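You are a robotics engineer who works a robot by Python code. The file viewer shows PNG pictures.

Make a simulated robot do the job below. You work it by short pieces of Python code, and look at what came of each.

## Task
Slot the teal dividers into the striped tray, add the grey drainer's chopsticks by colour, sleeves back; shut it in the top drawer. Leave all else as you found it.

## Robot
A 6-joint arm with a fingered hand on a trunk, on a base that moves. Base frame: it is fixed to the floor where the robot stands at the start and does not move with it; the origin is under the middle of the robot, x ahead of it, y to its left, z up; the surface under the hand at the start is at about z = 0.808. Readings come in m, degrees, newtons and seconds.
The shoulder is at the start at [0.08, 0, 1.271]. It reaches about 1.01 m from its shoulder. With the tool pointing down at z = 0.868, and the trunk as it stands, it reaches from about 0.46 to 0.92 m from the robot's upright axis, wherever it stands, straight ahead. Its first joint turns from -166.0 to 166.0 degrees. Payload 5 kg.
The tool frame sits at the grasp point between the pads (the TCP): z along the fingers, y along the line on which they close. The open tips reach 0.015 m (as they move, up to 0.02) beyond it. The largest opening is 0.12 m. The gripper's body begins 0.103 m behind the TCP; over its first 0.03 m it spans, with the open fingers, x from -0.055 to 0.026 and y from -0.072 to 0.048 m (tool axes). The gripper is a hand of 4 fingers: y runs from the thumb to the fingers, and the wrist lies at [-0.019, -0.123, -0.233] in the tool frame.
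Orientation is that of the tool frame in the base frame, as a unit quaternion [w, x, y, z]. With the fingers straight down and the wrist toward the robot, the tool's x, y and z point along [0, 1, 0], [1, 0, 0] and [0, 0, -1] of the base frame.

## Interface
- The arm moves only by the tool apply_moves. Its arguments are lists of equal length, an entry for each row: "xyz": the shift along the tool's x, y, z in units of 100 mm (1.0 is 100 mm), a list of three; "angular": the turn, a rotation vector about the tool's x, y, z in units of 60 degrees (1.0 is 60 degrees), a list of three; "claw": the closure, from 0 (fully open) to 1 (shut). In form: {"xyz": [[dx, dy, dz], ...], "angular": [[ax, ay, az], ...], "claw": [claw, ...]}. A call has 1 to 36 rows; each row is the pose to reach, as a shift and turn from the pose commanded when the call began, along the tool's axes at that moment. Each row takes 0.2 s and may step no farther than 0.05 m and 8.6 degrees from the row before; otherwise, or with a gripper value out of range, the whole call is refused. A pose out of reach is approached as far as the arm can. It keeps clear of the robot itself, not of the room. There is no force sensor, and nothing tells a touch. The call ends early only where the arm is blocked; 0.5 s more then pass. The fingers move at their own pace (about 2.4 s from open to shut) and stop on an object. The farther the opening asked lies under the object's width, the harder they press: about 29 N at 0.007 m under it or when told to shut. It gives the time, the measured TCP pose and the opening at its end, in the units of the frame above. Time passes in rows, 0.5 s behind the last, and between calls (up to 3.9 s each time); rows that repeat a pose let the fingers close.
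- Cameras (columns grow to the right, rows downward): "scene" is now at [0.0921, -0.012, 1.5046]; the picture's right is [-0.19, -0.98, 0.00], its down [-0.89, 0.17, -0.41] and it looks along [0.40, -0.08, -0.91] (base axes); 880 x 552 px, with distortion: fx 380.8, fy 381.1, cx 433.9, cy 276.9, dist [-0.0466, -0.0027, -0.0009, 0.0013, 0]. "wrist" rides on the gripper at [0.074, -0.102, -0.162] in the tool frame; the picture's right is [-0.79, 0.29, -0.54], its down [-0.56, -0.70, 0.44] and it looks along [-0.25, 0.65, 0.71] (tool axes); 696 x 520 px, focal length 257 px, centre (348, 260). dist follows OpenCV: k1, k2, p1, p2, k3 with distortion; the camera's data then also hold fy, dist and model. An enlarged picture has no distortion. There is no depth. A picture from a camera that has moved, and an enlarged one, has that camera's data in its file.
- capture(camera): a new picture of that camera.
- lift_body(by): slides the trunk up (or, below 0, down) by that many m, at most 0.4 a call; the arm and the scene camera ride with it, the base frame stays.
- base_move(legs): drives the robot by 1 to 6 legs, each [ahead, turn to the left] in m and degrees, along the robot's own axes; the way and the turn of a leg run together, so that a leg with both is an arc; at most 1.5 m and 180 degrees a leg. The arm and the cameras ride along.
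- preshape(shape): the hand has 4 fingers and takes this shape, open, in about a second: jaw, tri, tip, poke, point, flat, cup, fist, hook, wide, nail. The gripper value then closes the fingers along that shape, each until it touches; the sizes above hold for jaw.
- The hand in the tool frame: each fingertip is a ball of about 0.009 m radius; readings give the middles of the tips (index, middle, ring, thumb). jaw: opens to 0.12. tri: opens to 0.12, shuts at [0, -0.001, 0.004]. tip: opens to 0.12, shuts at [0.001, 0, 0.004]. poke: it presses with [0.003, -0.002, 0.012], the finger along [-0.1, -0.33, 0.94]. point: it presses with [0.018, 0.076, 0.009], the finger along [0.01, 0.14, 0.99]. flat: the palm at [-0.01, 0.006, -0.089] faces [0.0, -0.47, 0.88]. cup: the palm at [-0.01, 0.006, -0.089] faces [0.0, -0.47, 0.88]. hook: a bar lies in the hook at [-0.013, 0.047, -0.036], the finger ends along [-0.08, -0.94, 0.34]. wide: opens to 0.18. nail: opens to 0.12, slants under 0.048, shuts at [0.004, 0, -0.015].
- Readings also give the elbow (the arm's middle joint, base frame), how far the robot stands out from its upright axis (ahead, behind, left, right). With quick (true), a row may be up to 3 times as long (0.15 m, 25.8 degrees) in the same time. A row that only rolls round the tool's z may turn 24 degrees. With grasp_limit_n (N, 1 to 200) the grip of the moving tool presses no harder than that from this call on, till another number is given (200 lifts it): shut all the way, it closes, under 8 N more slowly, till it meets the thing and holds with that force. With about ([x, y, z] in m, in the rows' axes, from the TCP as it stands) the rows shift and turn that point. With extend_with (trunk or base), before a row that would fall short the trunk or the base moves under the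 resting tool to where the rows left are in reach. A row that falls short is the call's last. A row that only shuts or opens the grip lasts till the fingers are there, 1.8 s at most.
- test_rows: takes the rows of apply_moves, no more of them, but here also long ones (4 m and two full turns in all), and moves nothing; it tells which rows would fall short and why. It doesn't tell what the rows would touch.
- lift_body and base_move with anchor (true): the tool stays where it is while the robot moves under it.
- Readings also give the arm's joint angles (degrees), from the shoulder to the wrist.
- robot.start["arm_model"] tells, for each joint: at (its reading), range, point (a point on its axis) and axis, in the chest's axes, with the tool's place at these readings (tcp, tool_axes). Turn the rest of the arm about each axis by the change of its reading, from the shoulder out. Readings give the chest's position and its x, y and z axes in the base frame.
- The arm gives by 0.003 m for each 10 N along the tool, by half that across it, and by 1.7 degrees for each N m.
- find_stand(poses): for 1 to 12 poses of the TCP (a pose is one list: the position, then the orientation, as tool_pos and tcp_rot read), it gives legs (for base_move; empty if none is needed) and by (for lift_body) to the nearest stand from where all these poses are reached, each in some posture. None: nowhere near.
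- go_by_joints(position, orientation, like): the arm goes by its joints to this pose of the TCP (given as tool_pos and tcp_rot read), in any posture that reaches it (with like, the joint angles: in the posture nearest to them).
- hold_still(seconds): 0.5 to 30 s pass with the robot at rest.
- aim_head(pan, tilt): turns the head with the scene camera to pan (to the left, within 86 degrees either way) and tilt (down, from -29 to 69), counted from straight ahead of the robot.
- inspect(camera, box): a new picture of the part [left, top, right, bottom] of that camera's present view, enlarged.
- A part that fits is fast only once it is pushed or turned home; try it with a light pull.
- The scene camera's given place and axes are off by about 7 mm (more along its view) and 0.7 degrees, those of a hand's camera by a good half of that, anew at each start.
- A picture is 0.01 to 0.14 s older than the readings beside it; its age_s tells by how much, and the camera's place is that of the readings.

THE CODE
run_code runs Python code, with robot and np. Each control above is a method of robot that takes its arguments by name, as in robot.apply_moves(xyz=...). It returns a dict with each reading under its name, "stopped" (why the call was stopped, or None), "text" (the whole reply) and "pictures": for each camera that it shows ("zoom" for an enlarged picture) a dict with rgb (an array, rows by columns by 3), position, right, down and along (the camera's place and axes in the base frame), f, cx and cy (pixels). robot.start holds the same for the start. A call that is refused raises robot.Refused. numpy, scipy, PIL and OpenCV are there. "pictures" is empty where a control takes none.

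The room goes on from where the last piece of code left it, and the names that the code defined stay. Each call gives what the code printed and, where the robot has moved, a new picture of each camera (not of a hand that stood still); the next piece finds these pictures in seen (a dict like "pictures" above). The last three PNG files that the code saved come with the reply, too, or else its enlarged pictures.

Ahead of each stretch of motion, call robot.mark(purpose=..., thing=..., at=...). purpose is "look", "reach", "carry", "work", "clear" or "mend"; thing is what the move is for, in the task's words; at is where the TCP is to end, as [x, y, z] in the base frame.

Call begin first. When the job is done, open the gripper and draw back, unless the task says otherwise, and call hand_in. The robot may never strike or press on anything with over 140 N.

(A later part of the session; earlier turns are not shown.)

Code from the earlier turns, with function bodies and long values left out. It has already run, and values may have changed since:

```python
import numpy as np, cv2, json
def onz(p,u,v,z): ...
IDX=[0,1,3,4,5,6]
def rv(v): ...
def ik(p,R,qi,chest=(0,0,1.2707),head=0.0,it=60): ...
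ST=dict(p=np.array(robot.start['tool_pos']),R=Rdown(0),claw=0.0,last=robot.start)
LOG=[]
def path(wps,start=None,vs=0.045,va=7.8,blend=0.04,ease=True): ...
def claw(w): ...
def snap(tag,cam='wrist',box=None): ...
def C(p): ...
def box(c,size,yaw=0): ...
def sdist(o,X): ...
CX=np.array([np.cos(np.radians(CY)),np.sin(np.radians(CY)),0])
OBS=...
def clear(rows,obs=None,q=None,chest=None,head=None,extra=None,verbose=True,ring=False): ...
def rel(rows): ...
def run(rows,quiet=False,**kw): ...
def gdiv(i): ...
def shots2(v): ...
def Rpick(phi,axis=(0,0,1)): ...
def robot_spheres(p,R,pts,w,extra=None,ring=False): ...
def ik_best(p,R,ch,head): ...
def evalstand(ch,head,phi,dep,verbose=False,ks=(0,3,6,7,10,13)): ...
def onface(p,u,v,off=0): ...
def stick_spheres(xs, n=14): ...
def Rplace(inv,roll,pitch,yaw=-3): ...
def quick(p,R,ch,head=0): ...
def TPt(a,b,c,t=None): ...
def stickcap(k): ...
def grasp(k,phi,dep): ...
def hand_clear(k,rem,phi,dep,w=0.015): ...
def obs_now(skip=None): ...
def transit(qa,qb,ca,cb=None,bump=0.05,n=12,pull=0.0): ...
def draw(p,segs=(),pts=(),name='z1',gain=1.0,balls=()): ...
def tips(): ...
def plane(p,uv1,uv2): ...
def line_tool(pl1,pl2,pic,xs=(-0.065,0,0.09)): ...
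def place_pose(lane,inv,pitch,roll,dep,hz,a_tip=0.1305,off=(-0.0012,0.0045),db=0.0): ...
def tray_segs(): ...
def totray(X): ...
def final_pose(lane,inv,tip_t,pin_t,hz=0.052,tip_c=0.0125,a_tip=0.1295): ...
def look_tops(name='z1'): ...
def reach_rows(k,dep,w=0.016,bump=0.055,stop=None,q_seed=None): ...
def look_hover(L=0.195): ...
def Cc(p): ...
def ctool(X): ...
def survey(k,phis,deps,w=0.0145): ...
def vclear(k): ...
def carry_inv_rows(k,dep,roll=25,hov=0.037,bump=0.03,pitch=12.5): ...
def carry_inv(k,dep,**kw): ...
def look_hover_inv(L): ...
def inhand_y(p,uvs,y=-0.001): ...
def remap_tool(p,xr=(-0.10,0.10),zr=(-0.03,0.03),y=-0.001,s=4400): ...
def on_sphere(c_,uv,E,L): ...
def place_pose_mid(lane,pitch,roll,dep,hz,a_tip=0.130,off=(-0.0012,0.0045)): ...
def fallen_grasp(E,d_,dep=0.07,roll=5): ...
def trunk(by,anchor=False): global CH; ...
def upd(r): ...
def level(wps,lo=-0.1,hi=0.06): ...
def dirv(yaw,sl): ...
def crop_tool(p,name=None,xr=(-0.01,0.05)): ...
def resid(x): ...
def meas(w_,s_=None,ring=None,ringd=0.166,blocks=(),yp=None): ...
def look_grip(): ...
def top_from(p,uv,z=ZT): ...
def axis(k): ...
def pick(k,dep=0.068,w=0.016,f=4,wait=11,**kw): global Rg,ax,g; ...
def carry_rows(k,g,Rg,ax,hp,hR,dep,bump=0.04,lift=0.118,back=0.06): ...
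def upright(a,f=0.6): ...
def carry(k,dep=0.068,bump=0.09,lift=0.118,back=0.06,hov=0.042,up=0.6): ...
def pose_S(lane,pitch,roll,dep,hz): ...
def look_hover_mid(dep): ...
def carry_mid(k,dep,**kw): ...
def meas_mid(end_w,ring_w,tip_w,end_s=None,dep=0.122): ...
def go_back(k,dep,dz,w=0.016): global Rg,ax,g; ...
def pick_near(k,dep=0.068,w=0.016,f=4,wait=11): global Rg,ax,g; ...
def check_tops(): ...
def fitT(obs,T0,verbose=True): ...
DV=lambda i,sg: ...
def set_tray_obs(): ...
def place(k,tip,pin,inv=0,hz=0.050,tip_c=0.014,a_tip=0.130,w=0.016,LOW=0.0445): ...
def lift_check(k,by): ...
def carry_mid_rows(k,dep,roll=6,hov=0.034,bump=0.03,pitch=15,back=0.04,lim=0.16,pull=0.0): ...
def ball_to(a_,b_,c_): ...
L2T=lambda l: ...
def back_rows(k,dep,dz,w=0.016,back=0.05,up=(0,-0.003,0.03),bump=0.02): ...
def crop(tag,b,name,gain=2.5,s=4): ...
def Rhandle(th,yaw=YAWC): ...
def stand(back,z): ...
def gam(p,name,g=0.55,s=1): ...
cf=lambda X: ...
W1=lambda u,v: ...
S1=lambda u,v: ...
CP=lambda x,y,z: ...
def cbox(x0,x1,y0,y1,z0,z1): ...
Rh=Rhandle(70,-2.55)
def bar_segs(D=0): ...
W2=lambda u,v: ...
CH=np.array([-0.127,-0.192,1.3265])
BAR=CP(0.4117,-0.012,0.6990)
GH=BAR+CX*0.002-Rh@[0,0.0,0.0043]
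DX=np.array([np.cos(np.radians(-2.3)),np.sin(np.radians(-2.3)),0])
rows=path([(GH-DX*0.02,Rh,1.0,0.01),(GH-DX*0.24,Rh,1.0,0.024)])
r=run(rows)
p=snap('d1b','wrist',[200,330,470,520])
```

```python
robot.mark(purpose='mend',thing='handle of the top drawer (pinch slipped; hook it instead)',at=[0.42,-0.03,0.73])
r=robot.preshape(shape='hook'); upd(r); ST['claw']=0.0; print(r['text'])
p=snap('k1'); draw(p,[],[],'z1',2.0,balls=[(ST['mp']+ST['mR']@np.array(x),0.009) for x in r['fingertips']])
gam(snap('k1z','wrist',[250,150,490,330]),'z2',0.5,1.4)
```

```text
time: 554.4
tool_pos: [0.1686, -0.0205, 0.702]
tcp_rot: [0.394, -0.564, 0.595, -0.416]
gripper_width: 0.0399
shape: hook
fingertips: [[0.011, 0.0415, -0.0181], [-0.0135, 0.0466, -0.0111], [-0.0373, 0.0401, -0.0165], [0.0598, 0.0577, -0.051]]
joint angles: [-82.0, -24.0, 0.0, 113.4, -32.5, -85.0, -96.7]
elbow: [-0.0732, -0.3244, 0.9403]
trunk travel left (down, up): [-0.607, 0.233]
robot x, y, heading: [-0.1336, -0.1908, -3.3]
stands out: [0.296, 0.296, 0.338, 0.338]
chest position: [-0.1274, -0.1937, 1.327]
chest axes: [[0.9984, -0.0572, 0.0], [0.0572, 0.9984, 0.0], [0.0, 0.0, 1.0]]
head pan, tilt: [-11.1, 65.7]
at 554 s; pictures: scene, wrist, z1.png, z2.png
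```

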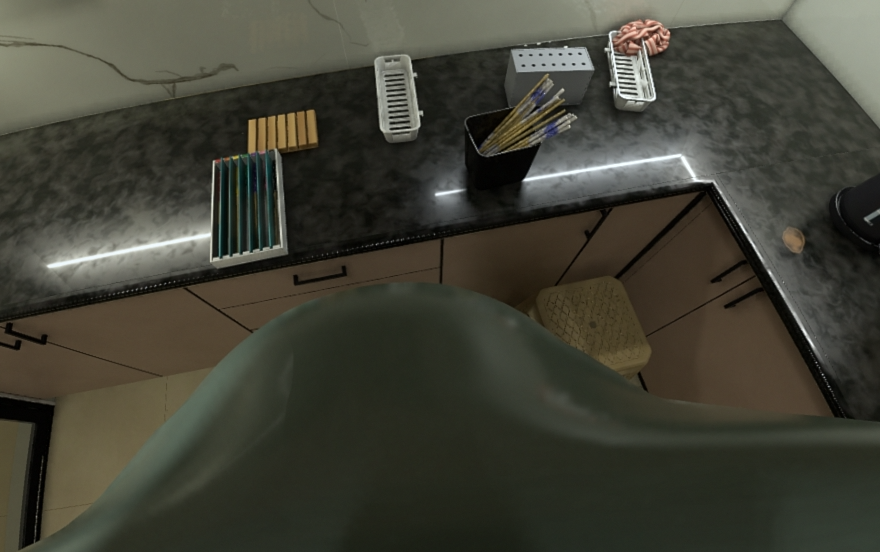

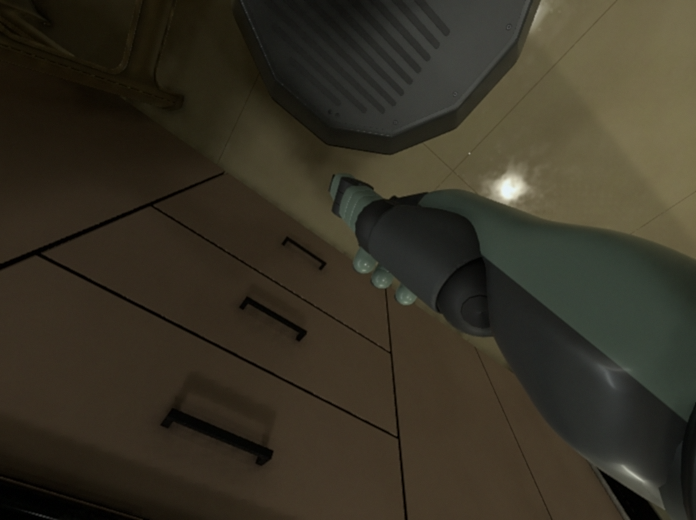

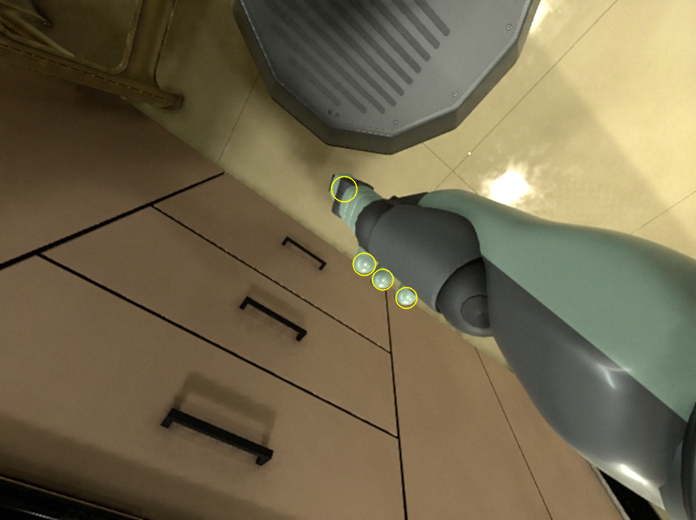

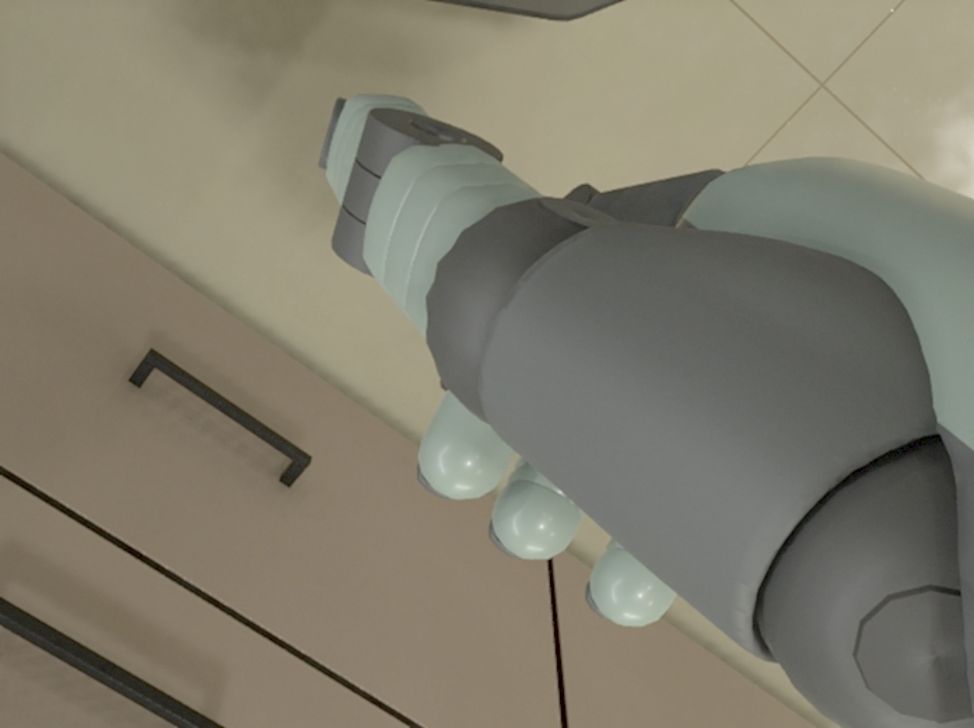

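```python
HT=np.array(r['fingertips'])
def hook_pose(th,f=0.0125,u=0.001,y=-0.002,yaw=-2.3):
    R=Rhandle(th,yaw); tipm=(HT[0]+HT[2])/2
    return CP(0.4112,y,0.699)+DX*f+[0,0,u]-R@tipm,R
def colbox(ch,hd): return box(ch*[1,1,0]+rv([0,0,np.radians(hd)])@[-0.135,0,0.9],[0.14,0.23,1.6],hd)
for th in (100,108):
    p_,R_=hook_pose(th); print(th,p_,[ (cf(p_+R_@t)-[0.4112,0,0.699]).round(4).tolist() for t in HT])
    for ch,hd in ((CH,-3.3),(CH-[0,0,0.1],-3.3),(CH,20),(CH,30),(CH-[0.06,0,0.05],-3.3)):
        q=np.array([-55,-15,0,100,-45,-55,-110.]); out=[]
        for D in np.linspace(0,0.40,21):
            q,e,pts=ik(p_-DX*D,R_,q,ch,hd)
            X,r_,n=robot_spheres(p_-DX*D,R_,pts,0.02); d=(sdist(colbox(ch,hd),X)-r_).min()
            if round(D,2) in (0,0.2,0.3,0.36,0.4): out.append((q[IDX].round().astype(int).tolist(),round(float(e),3),round(float(d),3)))
        print(ch.round(2),hd,out)
p_,R_=hook_pose(108)
print(robot.test_rows(**rel([(p_-DX*0.05,R_,0)]+[(p_-DX*D,R_,0) for D in np.arange(0,0.41,0.02)]))['text'])
```

```text
100 [ 0.4326 -0.0354  0.7432] [[0.012, -0.0261, 0.0002], [0.0196, -0.0015, -0.0036], [0.013, 0.0222, 0.0018], [-0.0172, -0.0751, -0.0215]]
[-0.13 -0.19  1.33] -3.3 [([-43, -10, 90, -60, -43, -106], 0.0, 0.058), ([-85, -23, 100, -65, -79, -81], 0.0, 0.069), ([-112, -21, 99, -58, -103, -69], 0.0, 0.044), ([-126, -17, 96, -54, -114, -62], 0.0, 0.004), ([-133, -14, 94, -50, -115, -58], 0.037, -0.016)]
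[-0.13 -0.19  1.23] -3.3 [([-43, -12, 109, -48, -53, -124], 0.0, 0.048), ([-85, -26, 119, -63, -86, -96], 0.0, 0.069), ([-112, -24, 118, -63, -111, -84], 0.0, 0.045), ([-126, -19, 115, -61, -115, -78], 0.061, 0.002), ([-134, -15, 113, -60, -115, -75], 0.116, -0.02)]
[-0.13 -0.19  1.33] 20 [([-14, -12, 92, -58, -38, -110], 0.0, 0.036), ([-58, -27, 102, -65, -75, -81], 0.0, 0.002), ([-91, -25, 102, -57, -104, -67], 0.0, 0.084), ([-106, -21, 99, -51, -115, -59], 0.009, 0.061), ([-114, -17, 97, -48, -115, -54], 0.056, 0.04)]
[-0.13 -0.19  1.33] 30 [([-1, -12, 92, -57, -36, -112], 0.0, 0.033), ([-45, -28, 103, -66, -72, -82], 0.0, -0.032), ([-81, -27, 103, -57, -103, -66], 0.0, 0.06), ([-97, -23, 100, -51, -115, -58], 0.01, 0.084), ([-105, -19, 98, -47, -115, -53], 0.06, 0.06)]
[-0.19 -0.19  1.28] -3.3 [([-37, -4, 93, -50, -43, -121], 0.0, 0.086), ([-69, -22, 108, -62, -69, -97], 0.0, 0.037), ([-96, -24, 110, -63, -92, -84], 0.0, 0.085), ([-112, -22, 109, -60, -107, -77], 0.0, 0.045), ([-121, -20, 107, -58, -115, -72], 0.001, 0.018)]
108 [ 0.4265 -0.0352  0.7441] [[0.0121, -0.0261, 0.0001], [0.0202, -0.0015, -0.0026], [0.0129, 0.0222, 0.0019], [-0.0138, -0.075, -0.0255]]
[-0.13 -0.19  1.33] -3.3 [([-45, -9, 84, -79, -42, -87], 0.0, 0.06), ([-89, -21, 93, -72, -82, -73], 0.0, 0.078), ([-116, -18, 91, -63, -106, -64], 0.0, 0.034), ([-128, -14, 88, -58, -115, -59], 0.016, -0.004), ([-135, -11, 85, -54, -115, -55], 0.057, -0.027)]
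[-0.13 -0.19  1.23] -3.3 [([-45, -13, 104, -63, -48, -110], 0.0, 0.043), ([-89, -25, 113, -71, -87, -88], 0.0, 0.079), ([-116, -22, 111, -69, -113, -80], 0.0, 0.034), ([-129, -18, 108, -67, -115, -76], 0.076, -0.007), ([-137, -13, 105, -65, -115, -74], 0.13, -0.032)]
[-0.13 -0.19  1.33] 20 [([-16, -12, 86, -80, -37, -89], 0.0, 0.037), ([-63, -25, 95, -73, -80, -72], 0.0, 0.018), ([-95, -22, 94, -62, -108, -62], 0.0, 0.087), ([-109, -18, 91, -55, -115, -56], 0.035, 0.053), ([-116, -14, 88, -51, -115, -52], 0.079, 0.027)]
[-0.13 -0.19  1.33] 30 [([-3, -12, 86, -80, -34, -89], 0.0, 0.033), ([-51, -27, 96, -74, -77, -72], 0.0, -0.014), ([-85, -24, 95, -62, -107, -61], 0.0, 0.07), ([-100, -20, 92, -54, -115, -55], 0.038, 0.076), ([-108, -16, 89, -50, -115, -51], 0.085, 0.047)]
[-0.19 -0.19  1.28] -3.3 [([-38, -5, 88, -68, -38, -104], 0.0, 0.082), ([-73, -22, 102, -73, -70, -86], 0.0, 0.045), ([-100, -23, 103, -70, -95, -77], 0.0, 0.075), ([-116, -21, 101, -66, -110, -72], 0.0, 0.034), ([-124, -18, 99, -63, -115, -69], 0.02, 0.008)]
would fall short: row 20, 21, 22 (row 20: the arm would meet the robot's body; short by 0.019 m and 0.0 degrees; no clear posture reaches the last pose from here; it does with the base -0.1 m ahead and 0.0 to the left; with extend_with the robot looks for a place from which the rows are in reach)
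fingertips at the last pose, as now bent (base frame): [[0.022, -0.028, 0.7], [0.031, -0.005, 0.698], [0.026, 0.019, 0.702], [-0.006, -0.076, 0.674]]
at 554 s; pictures: scene, wrist
```

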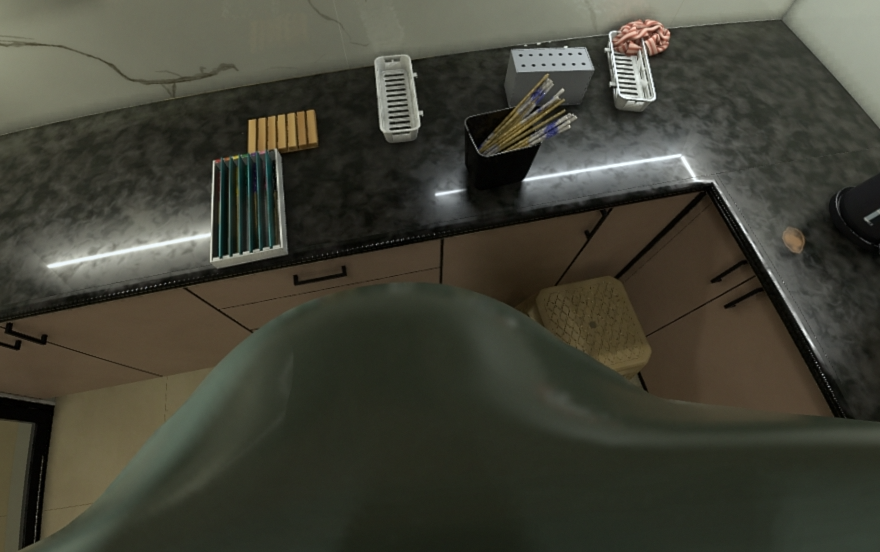

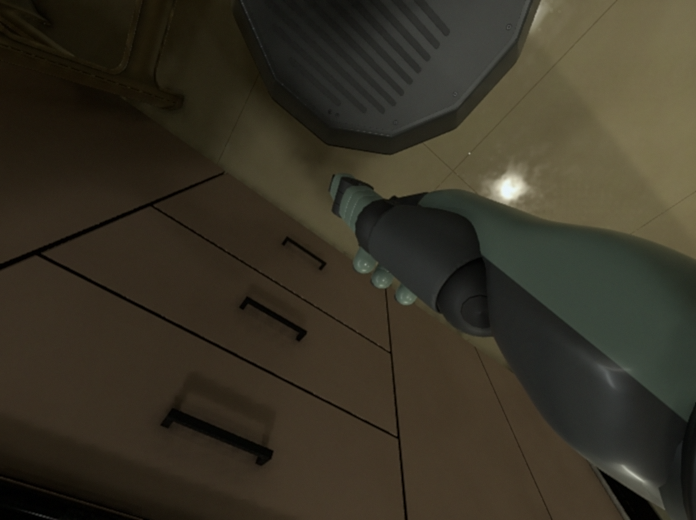

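```python
TH=105
pa,Rk=hook_pose(TH,f=-0.035,u=-0.024); pb,_=hook_pose(TH,f=0.001,u=-0.021)
rows=path([(pa,Rk,0.0,0.04),(pb,Rk,0.0,0.016)])
print(len(rows),robot.test_rows(**rel(rows))['text'])
e,b,qs=clear(rows,obs={k:OBS[k] for k in ('counter','tray','column')}); print(qs[::2].round())
robot.mark(purpose='mend',thing='handle of the top drawer (hook it from below)',at=hook_pose(TH)[0].tolist())
if e<1e-3:
    r=run(rows,grasp_limit_n=25)
    def look_hook(D=0):
        f=ST['last']['fingertips']; B=[(ST['mp']+ST['mR']@np.array(x),0.009) for x in f]
        print('tips rel bar',[((cf(x[0])-[0.4112-D,0,0.699])*1e3).round(1).tolist() for x in B])
        p=snap('ks','scene',[285,250,355,300]); draw(p,[],[],'z1',2.0,balls=B[:3])
        p=snap('kw','wrist',[280,200,480,350]); gam(p,'z2',0.5,1.4)
    look_hook()
```

```text
10 every row is in reach
fingertips at the last pose, as now bent (base frame): [[0.41, -0.045, 0.678], [0.419, -0.022, 0.676], [0.414, 0.003, 0.679], [0.381, -0.093, 0.654]]
n 10 ikerr 0.0 limit margin 32.0 qend [-46. -10.   0.  82. -76. -42. -88.] maxstep 8.9 {'counter': (0.0011, 9, 18), 'tray': (0.0448, 9, 18), 'column': (0.0289, 4, 'arm0')}
[[-81. -24.   0. 113. -34. -83. -97.]
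 [-72. -22.   0. 106. -45. -72. -99.]
 [-61. -18.   0.  96. -60. -58. -95.]
 [-51. -13.   0.  85. -75. -47. -87.]
 [-46. -10.   0.  83. -76. -43. -88.]]
t 556.9 pos [0.4175, -0.0346, 0.7228] dpos mm [0.2 0.2 0.9] drot [ 0.11  0.16 -0.23] w 0.0399 q [-46.0, -9.4, 0.0, 82.3, -75.7, -42.6, -88.3] chest [-0.1275, -0.1937, 1.327] stop None
tips rel bar [[-0.4, -24.8, -20.0], [7.5, -1.5, -22.9], [-0.7, 21.6, -17.7], [-25.6, -74.8, -44.4]]
at 557 s; pictures: scene, wrist, z1.png, z2.png
```

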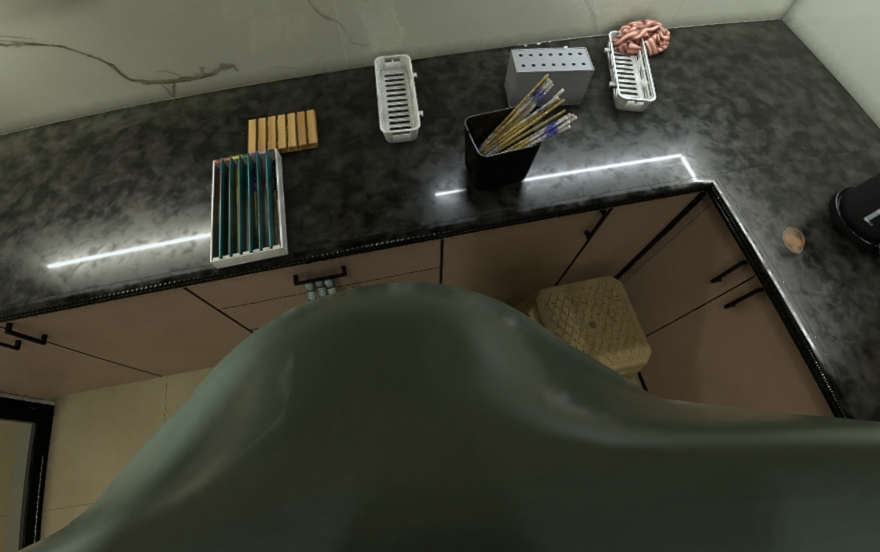

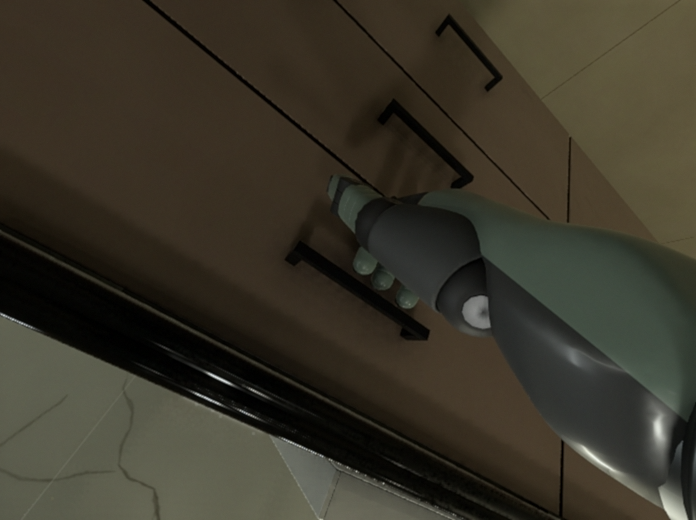

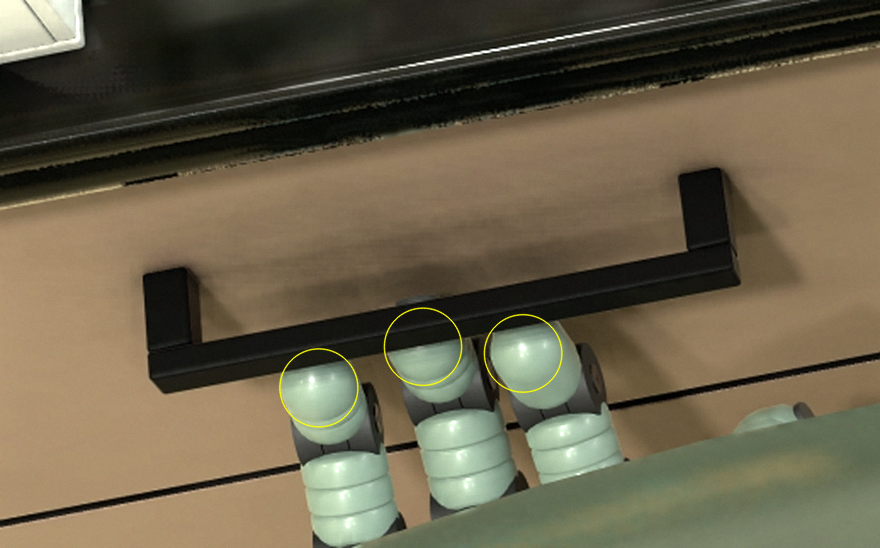

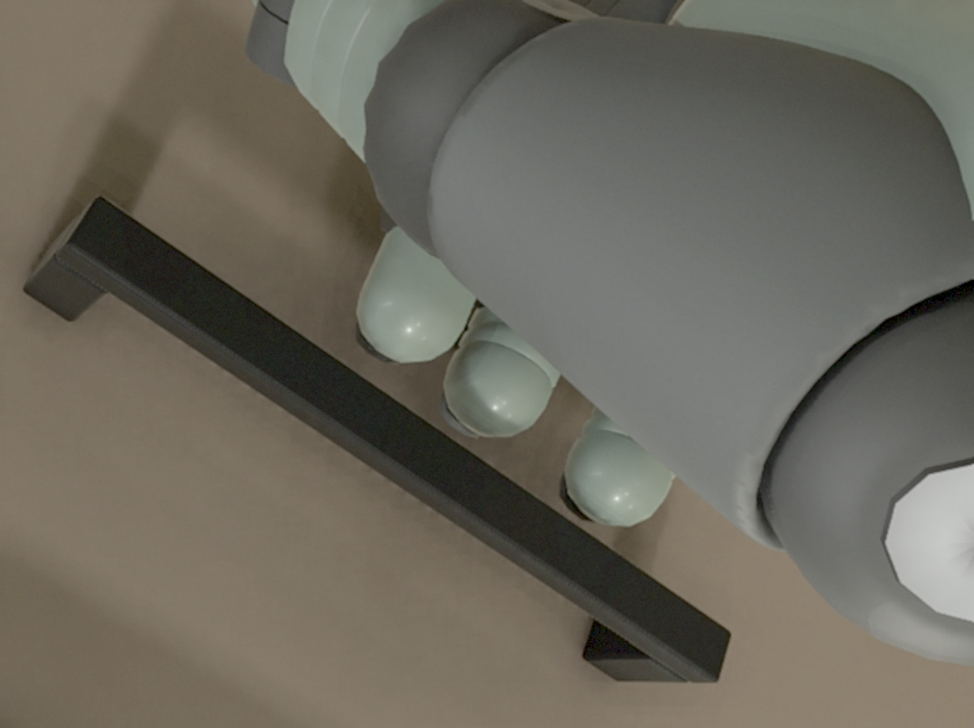

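```python
pc,_=hook_pose(TH,f=0.0105,u=-0.0135); pd,_=hook_pose(TH,f=0.012,u=0.001)
rows=[((pb+pc)/2,Rk,0.0),(pc,Rk,0.0),(pc+(pd-pc)*0.35,Rk,0.0),(pc+(pd-pc)*0.7,Rk,0.0),(pd,Rk,0.0)]
r=run(rows); print(r['fingertips']); look_hook()
```

```text
t 558.4 pos [0.4277, -0.0362, 0.7406] dpos mm [-0.6 -1.  -3.3] drot [-0.07  0.35 -0.2 ] w 0.0398 q [-44.6, -9.6, 0.0, 86.0, -71.6, -42.5, -94.3] chest [-0.1264, -0.1928, 1.3272] stop None
[[0.0112, 0.0429, -0.018], [-0.0131, 0.0457, -0.0142], [-0.0374, 0.0408, -0.0184], [0.0599, 0.0573, -0.0496]]
tips rel bar [[11.2, -27.3, -4.4], [15.5, -3.0, -6.2], [10.1, 21.3, -2.6], [-15.5, -76.1, -26.3]]
at 558 s; pictures: scene, wrist, z1.png, z2.png
```

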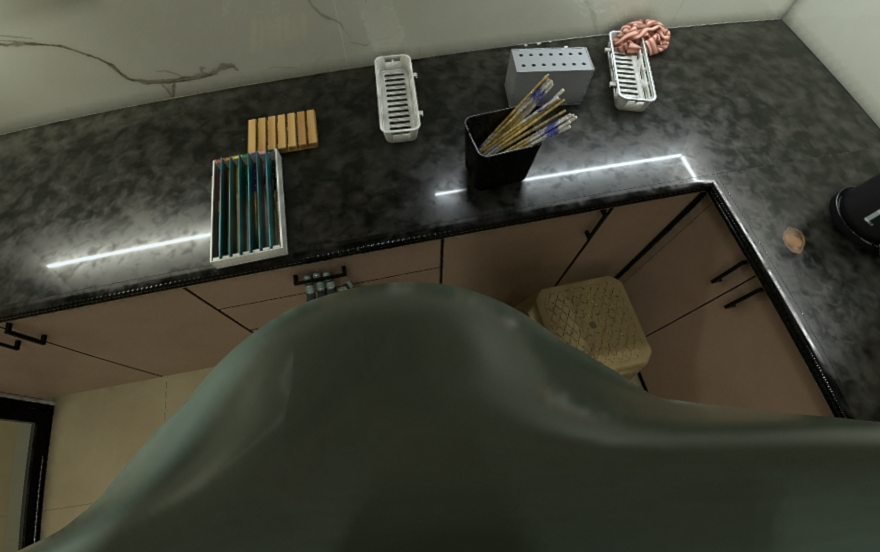

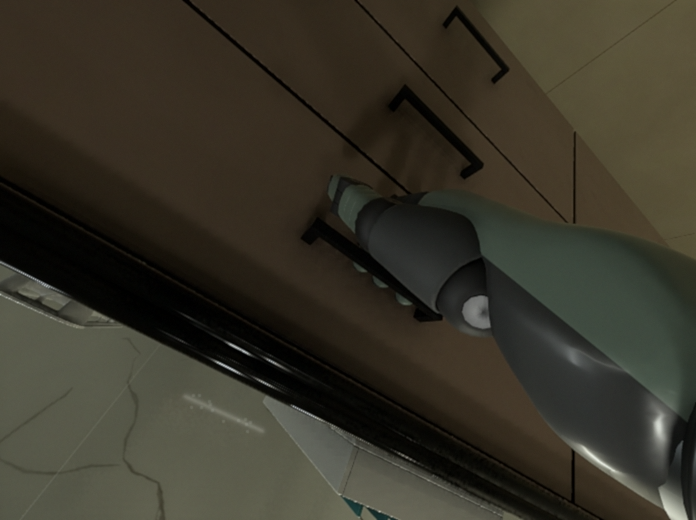

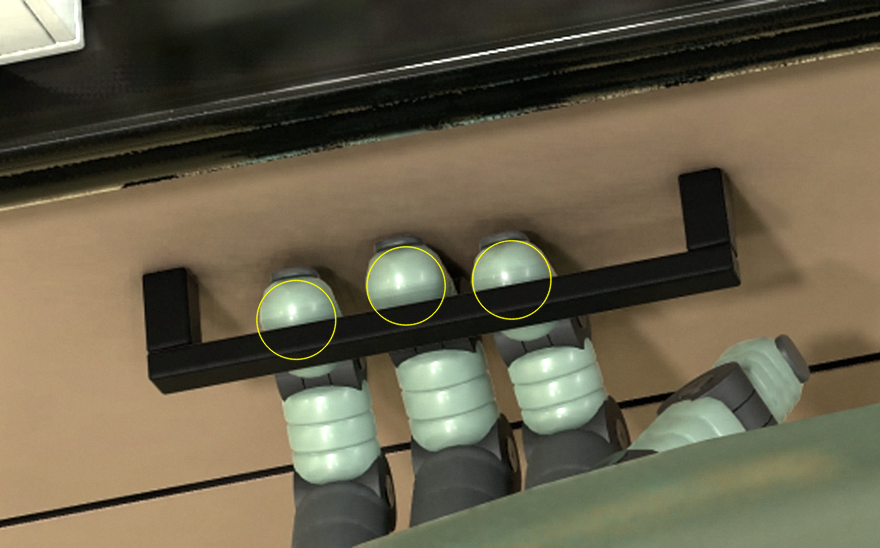

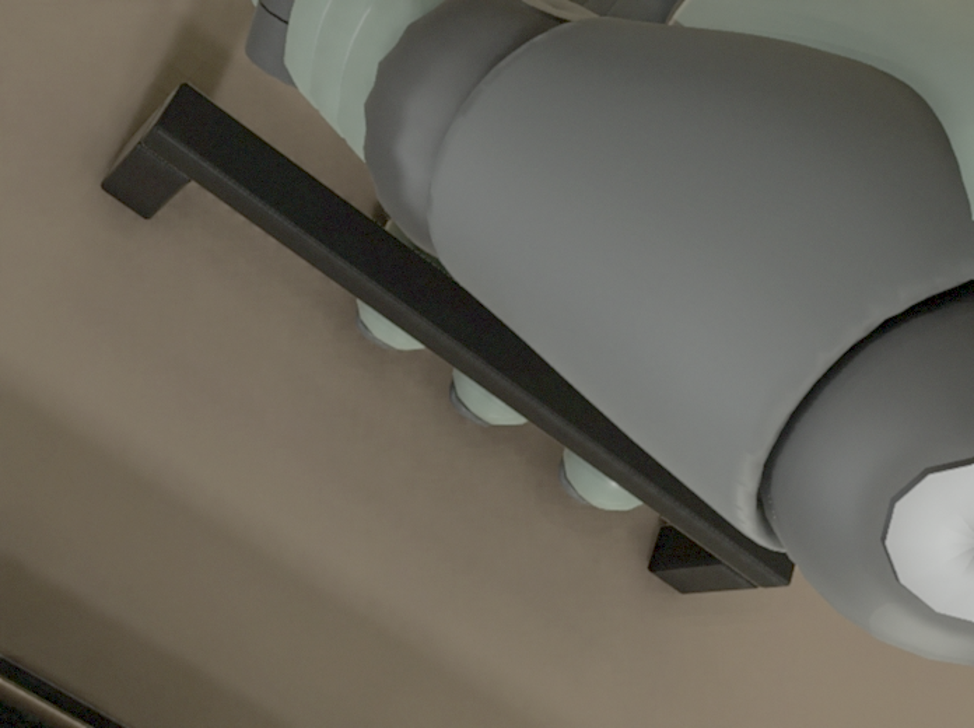

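```python
robot.mark(purpose='work',thing='top drawer (pull it open)',at=(pd-DX*0.34).tolist())
rows=[(pd-DX*D+[0,0,0.001],Rk,0.0) for D in (0.003,0.007,0.012,0.017,0.022,0.025)]
r=run(rows); print(r['fingertips']); look_hook(0.02)
def drawerD(p,uv):
    return 0.4111-cf(onz(C(p),*uv,0.7044))[0]
```

```text
t 560.1 pos [0.405, -0.034, 0.7407] dpos mm [ 1.7  0.2 -4.2] drot [-0.3   0.12 -0.22] w 0.0397 q [-48.1, -11.7, 0.0, 87.6, -72.8, -45.7, -91.9] chest [-0.1245, -0.1925, 1.3266] stop None
[[0.0105, 0.0416, -0.0182], [-0.0128, 0.0434, -0.0126], [-0.0372, 0.0389, -0.018], [0.0599, 0.0573, -0.0496]]
tips rel bar [[8.1, -25.6, -3.1], [13.9, -2.3, -3.5], [7.4, 22.1, -0.7], [-18.1, -75.2, -26.1]]
at 560 s; pictures: scene, wrist, z1.png, z2.png
```

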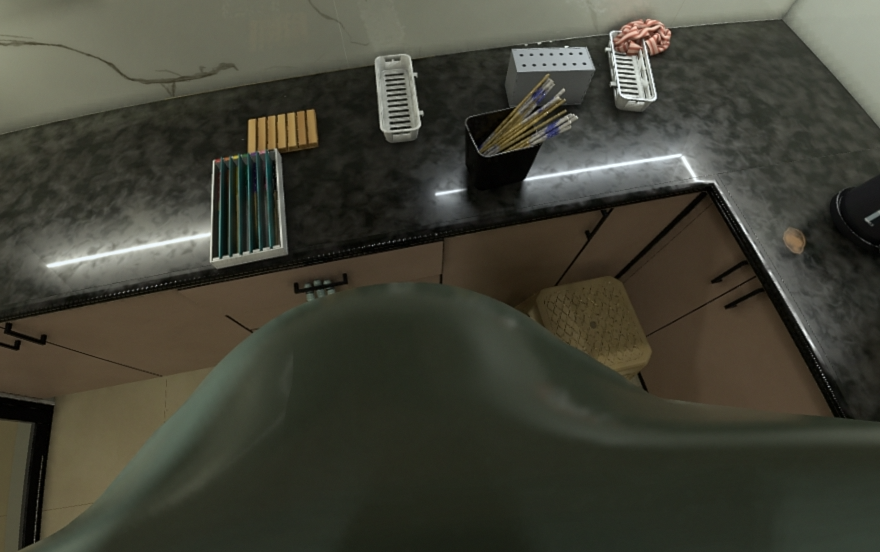

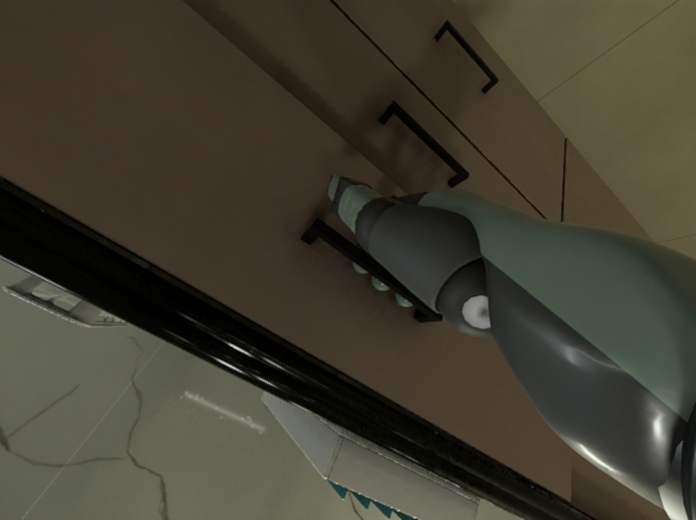

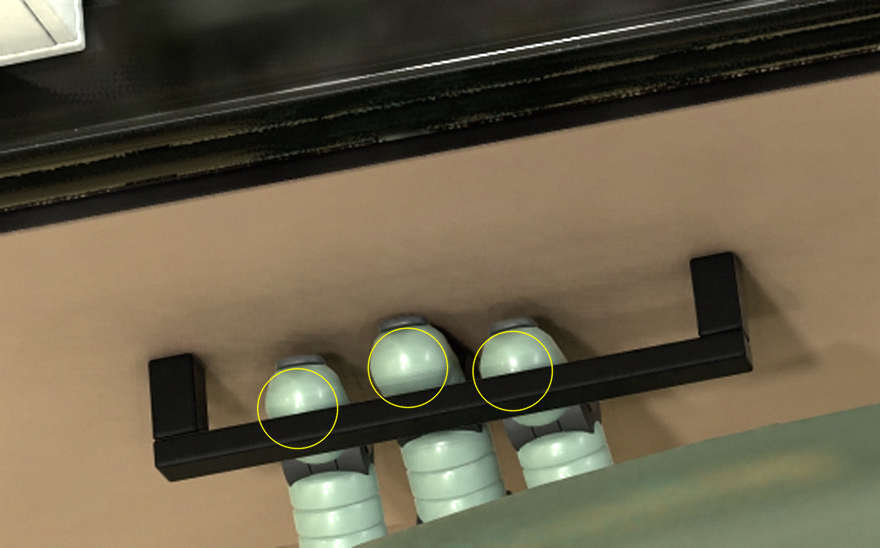

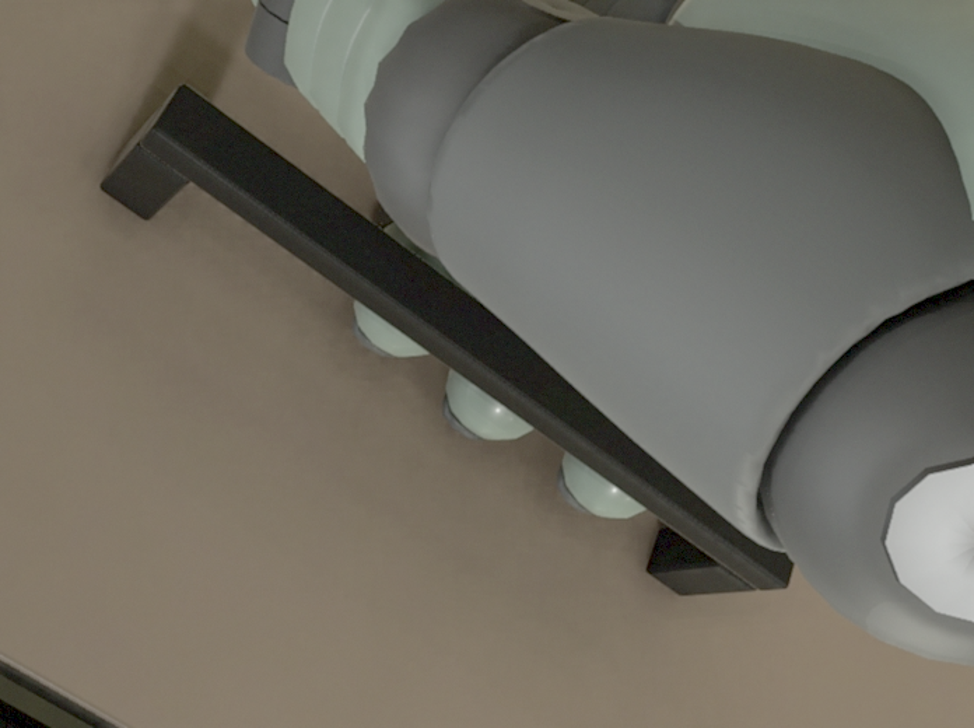

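```python
pk=pd+[0,0,0.0005]
rows=path([(pk-DX*0.05,Rk,0.0,0.012),(pk-DX*0.28,Rk,0.0,0.022)])
print(len(rows),robot.test_rows(**rel(rows))['text'].split('\n')[0])
r=run(rows); print(r['fingertips'])
p=snap('d2'); gam(p,'z1',0.55,1.5); p=snap('d2s','scene',[100,200,500,450]); gam(p,'z2',0.55)
```

```text
15 every row is in reach
t 563.5 pos [0.1494, -0.0219, 0.7408] dpos mm [ 0.9  2.1 -3.6] drot [-0.37  0.76 -0.06] w 0.0396 q [-109.5, -20.1, 0.0, 94.4, -62.8, -100.5, -68.3] chest [-0.1252, -0.1907, 1.3278] stop None
[[0.0114, 0.0413, -0.0188], [-0.0128, 0.0434, -0.0126], [-0.0366, 0.0379, -0.0186], [0.0599, 0.0573, -0.0496]]
at 563 s; pictures: scene, wrist, z1.png, z2.png
```

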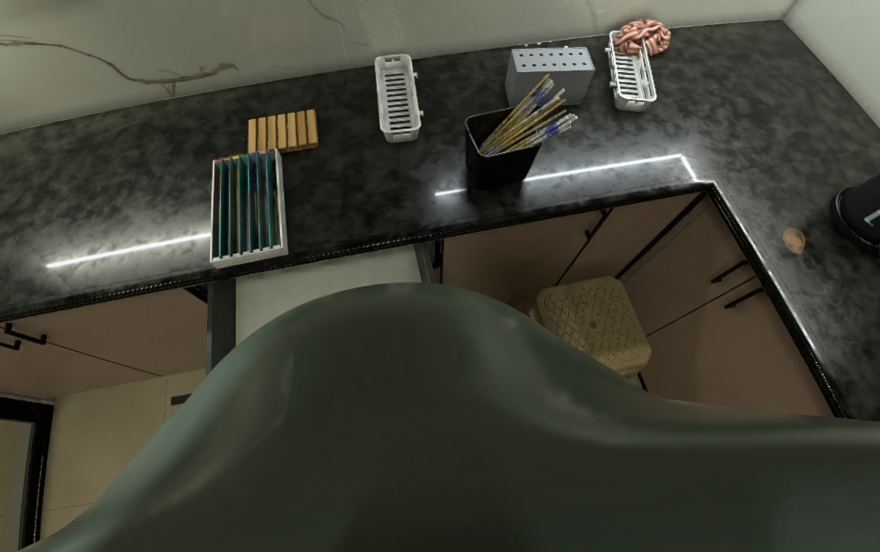

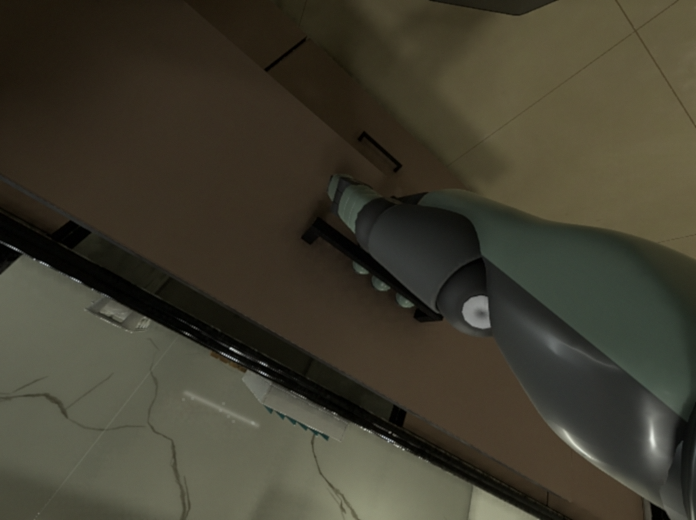

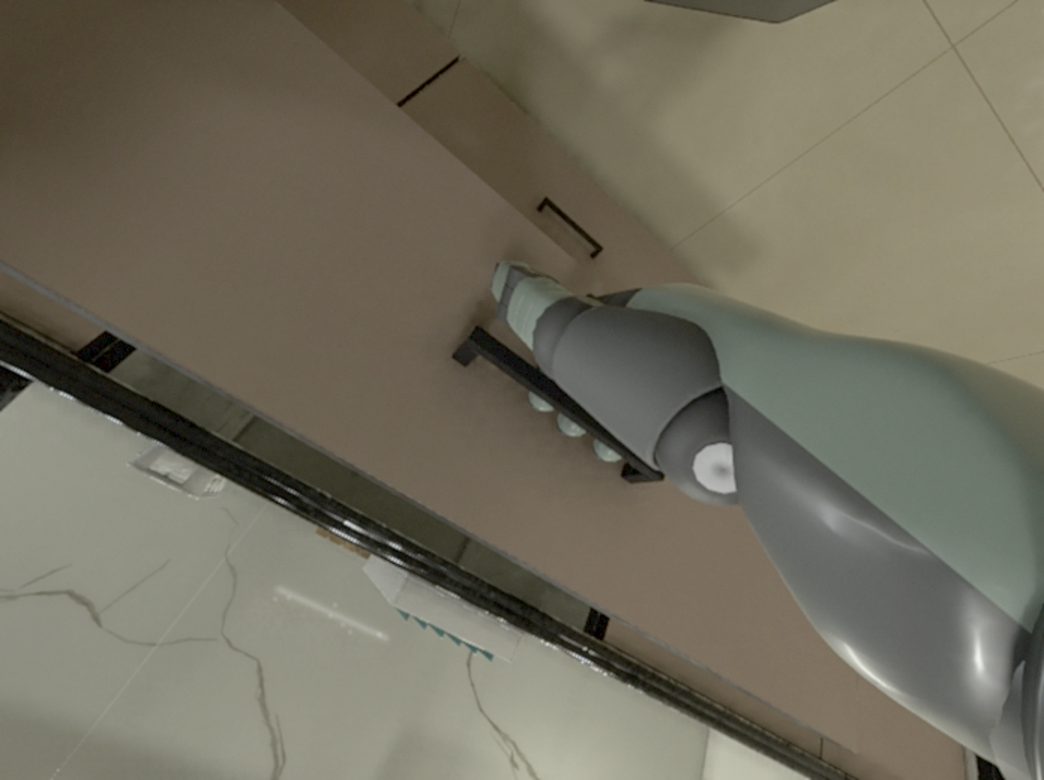

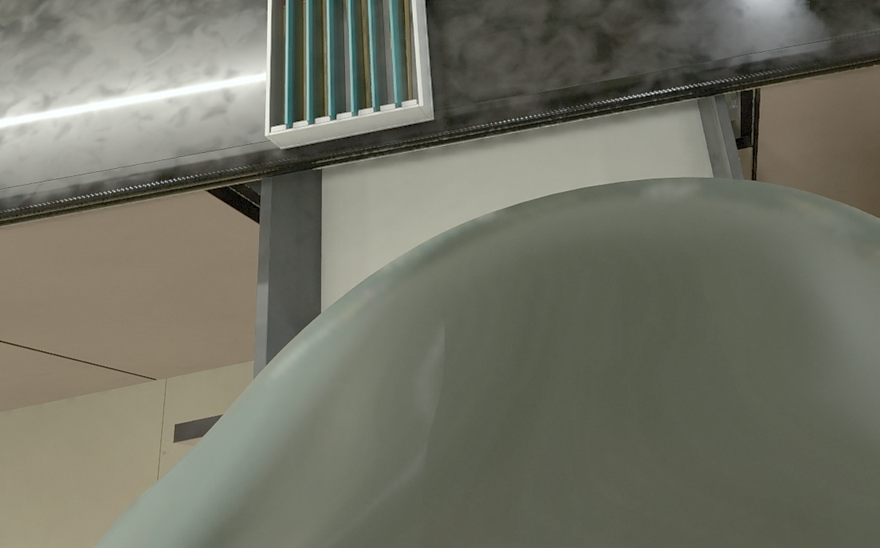

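```python
rows=path([(pk-DX*0.335,Rk,0.0,0.013)])
t_=robot.test_rows(**rel(rows))['text']; print(len(rows),t_.split('\n')[0])
if t_.startswith('every'):
    r=run(rows); print(r['fingertips'])
    p=snap('d3s','scene',[100,200,500,450]); gam(p,'z2',0.55)
```

```text
7 every row is in reach
t 565.2 pos [0.0953, -0.021, 0.7428] dpos mm [ 1.8  0.8 -1.6] drot [-0.34  0.53 -0.29] w 0.0396 q [-122.1, -16.9, 0.0, 92.0, -58.0, -111.6, -62.8] chest [-0.1255, -0.1911, 1.3279] stop None
[[0.0114, 0.0413, -0.0188], [-0.0128, 0.0434, -0.0126], [-0.0366, 0.0379, -0.0186], [0.0599, 0.0573, -0.0496]]
at 565 s; pictures: scene, wrist, z2.png
```

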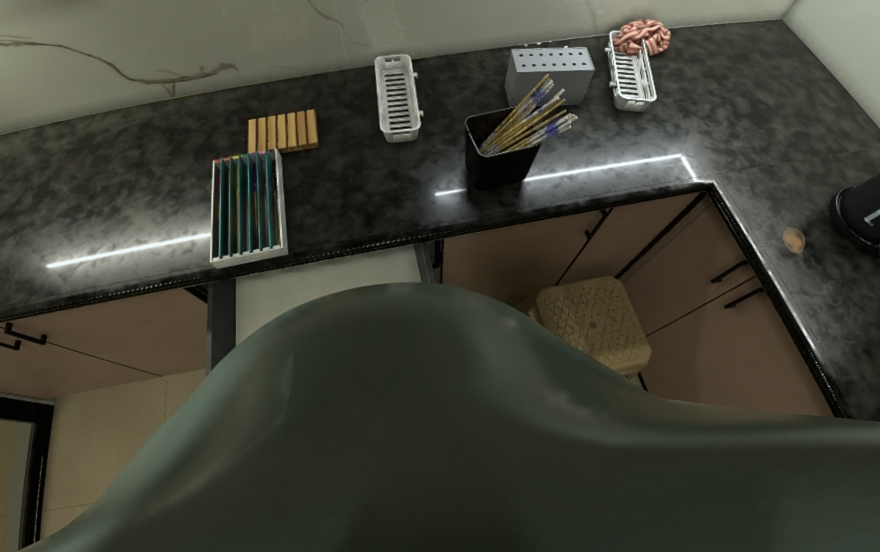

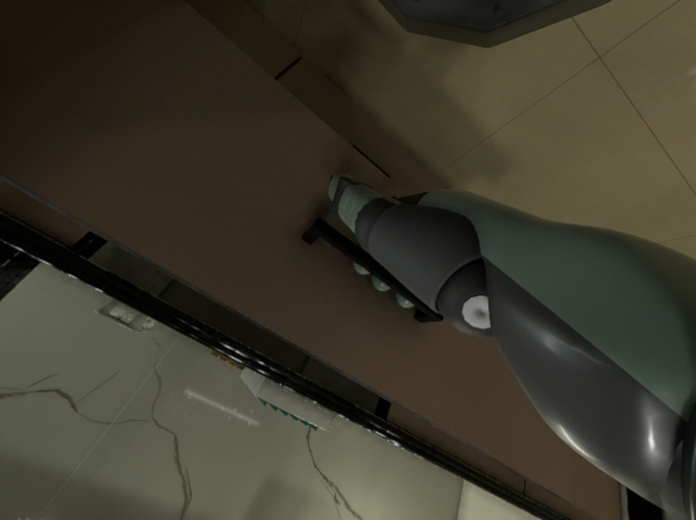

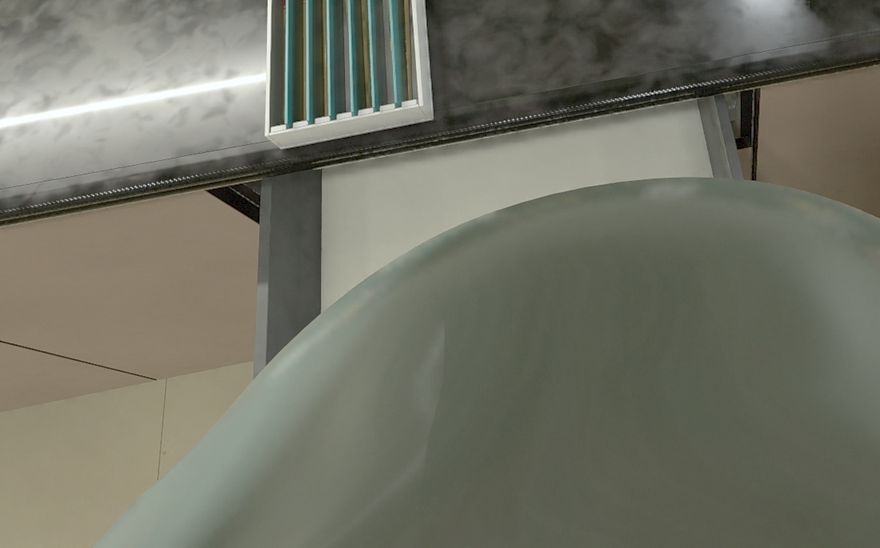

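```python
robot.mark(purpose='work',thing='top drawer (pull it open)',at=(pk-DX*0.38).tolist())
cp_=ST['p'].copy(); mp0=ST['mp'].copy(); ch_prev=np.array(ST['last']['chest position'])
r=robot.base_move(legs=[[-0.045,0]]); print(r['text'])
sh=np.array(r['chest position'])-ch_prev; print(sh, np.array(r['tool_pos'])-mp0)
p=snap('d4s','scene',[100,200,500,450]); gam(p,'z2',0.55)
```

```text
time: 566.3
tool_pos: [0.0464, -0.0184, 0.7415]
tcp_rot: [-0.544, 0.429, -0.443, 0.569]
gripper_width: 0.0392
shape: hook
fingertips: [[0.0112, 0.0396, -0.0198], [-0.0132, 0.0422, -0.0136], [-0.0362, 0.0376, -0.0191], [0.0599, 0.0573, -0.0496]]
joint angles: [-122.7, -17.0, 0.0, 92.5, -57.3, -111.9, -62.8]
elbow: [-0.053, -0.2631, 0.9283]
trunk travel left (down, up): [-0.607, 0.233]
robot x, y, heading: [-0.1688, -0.1893, -3.2]
stands out: [0.296, 0.296, 0.338, 0.338]
chest position: [-0.1707, -0.1902, 1.3274]
chest axes: [[0.9984, -0.0571, -0.0018], [0.0571, 0.9984, -0.0003], [0.0019, 0.0002, 1.0]]
head pan, tilt: [-11.1, 65.7]
[-0.0452  0.0009 -0.0005] [-0.0489  0.0026 -0.0013]
at 566 s; pictures: scene, wrist, z2.png
```

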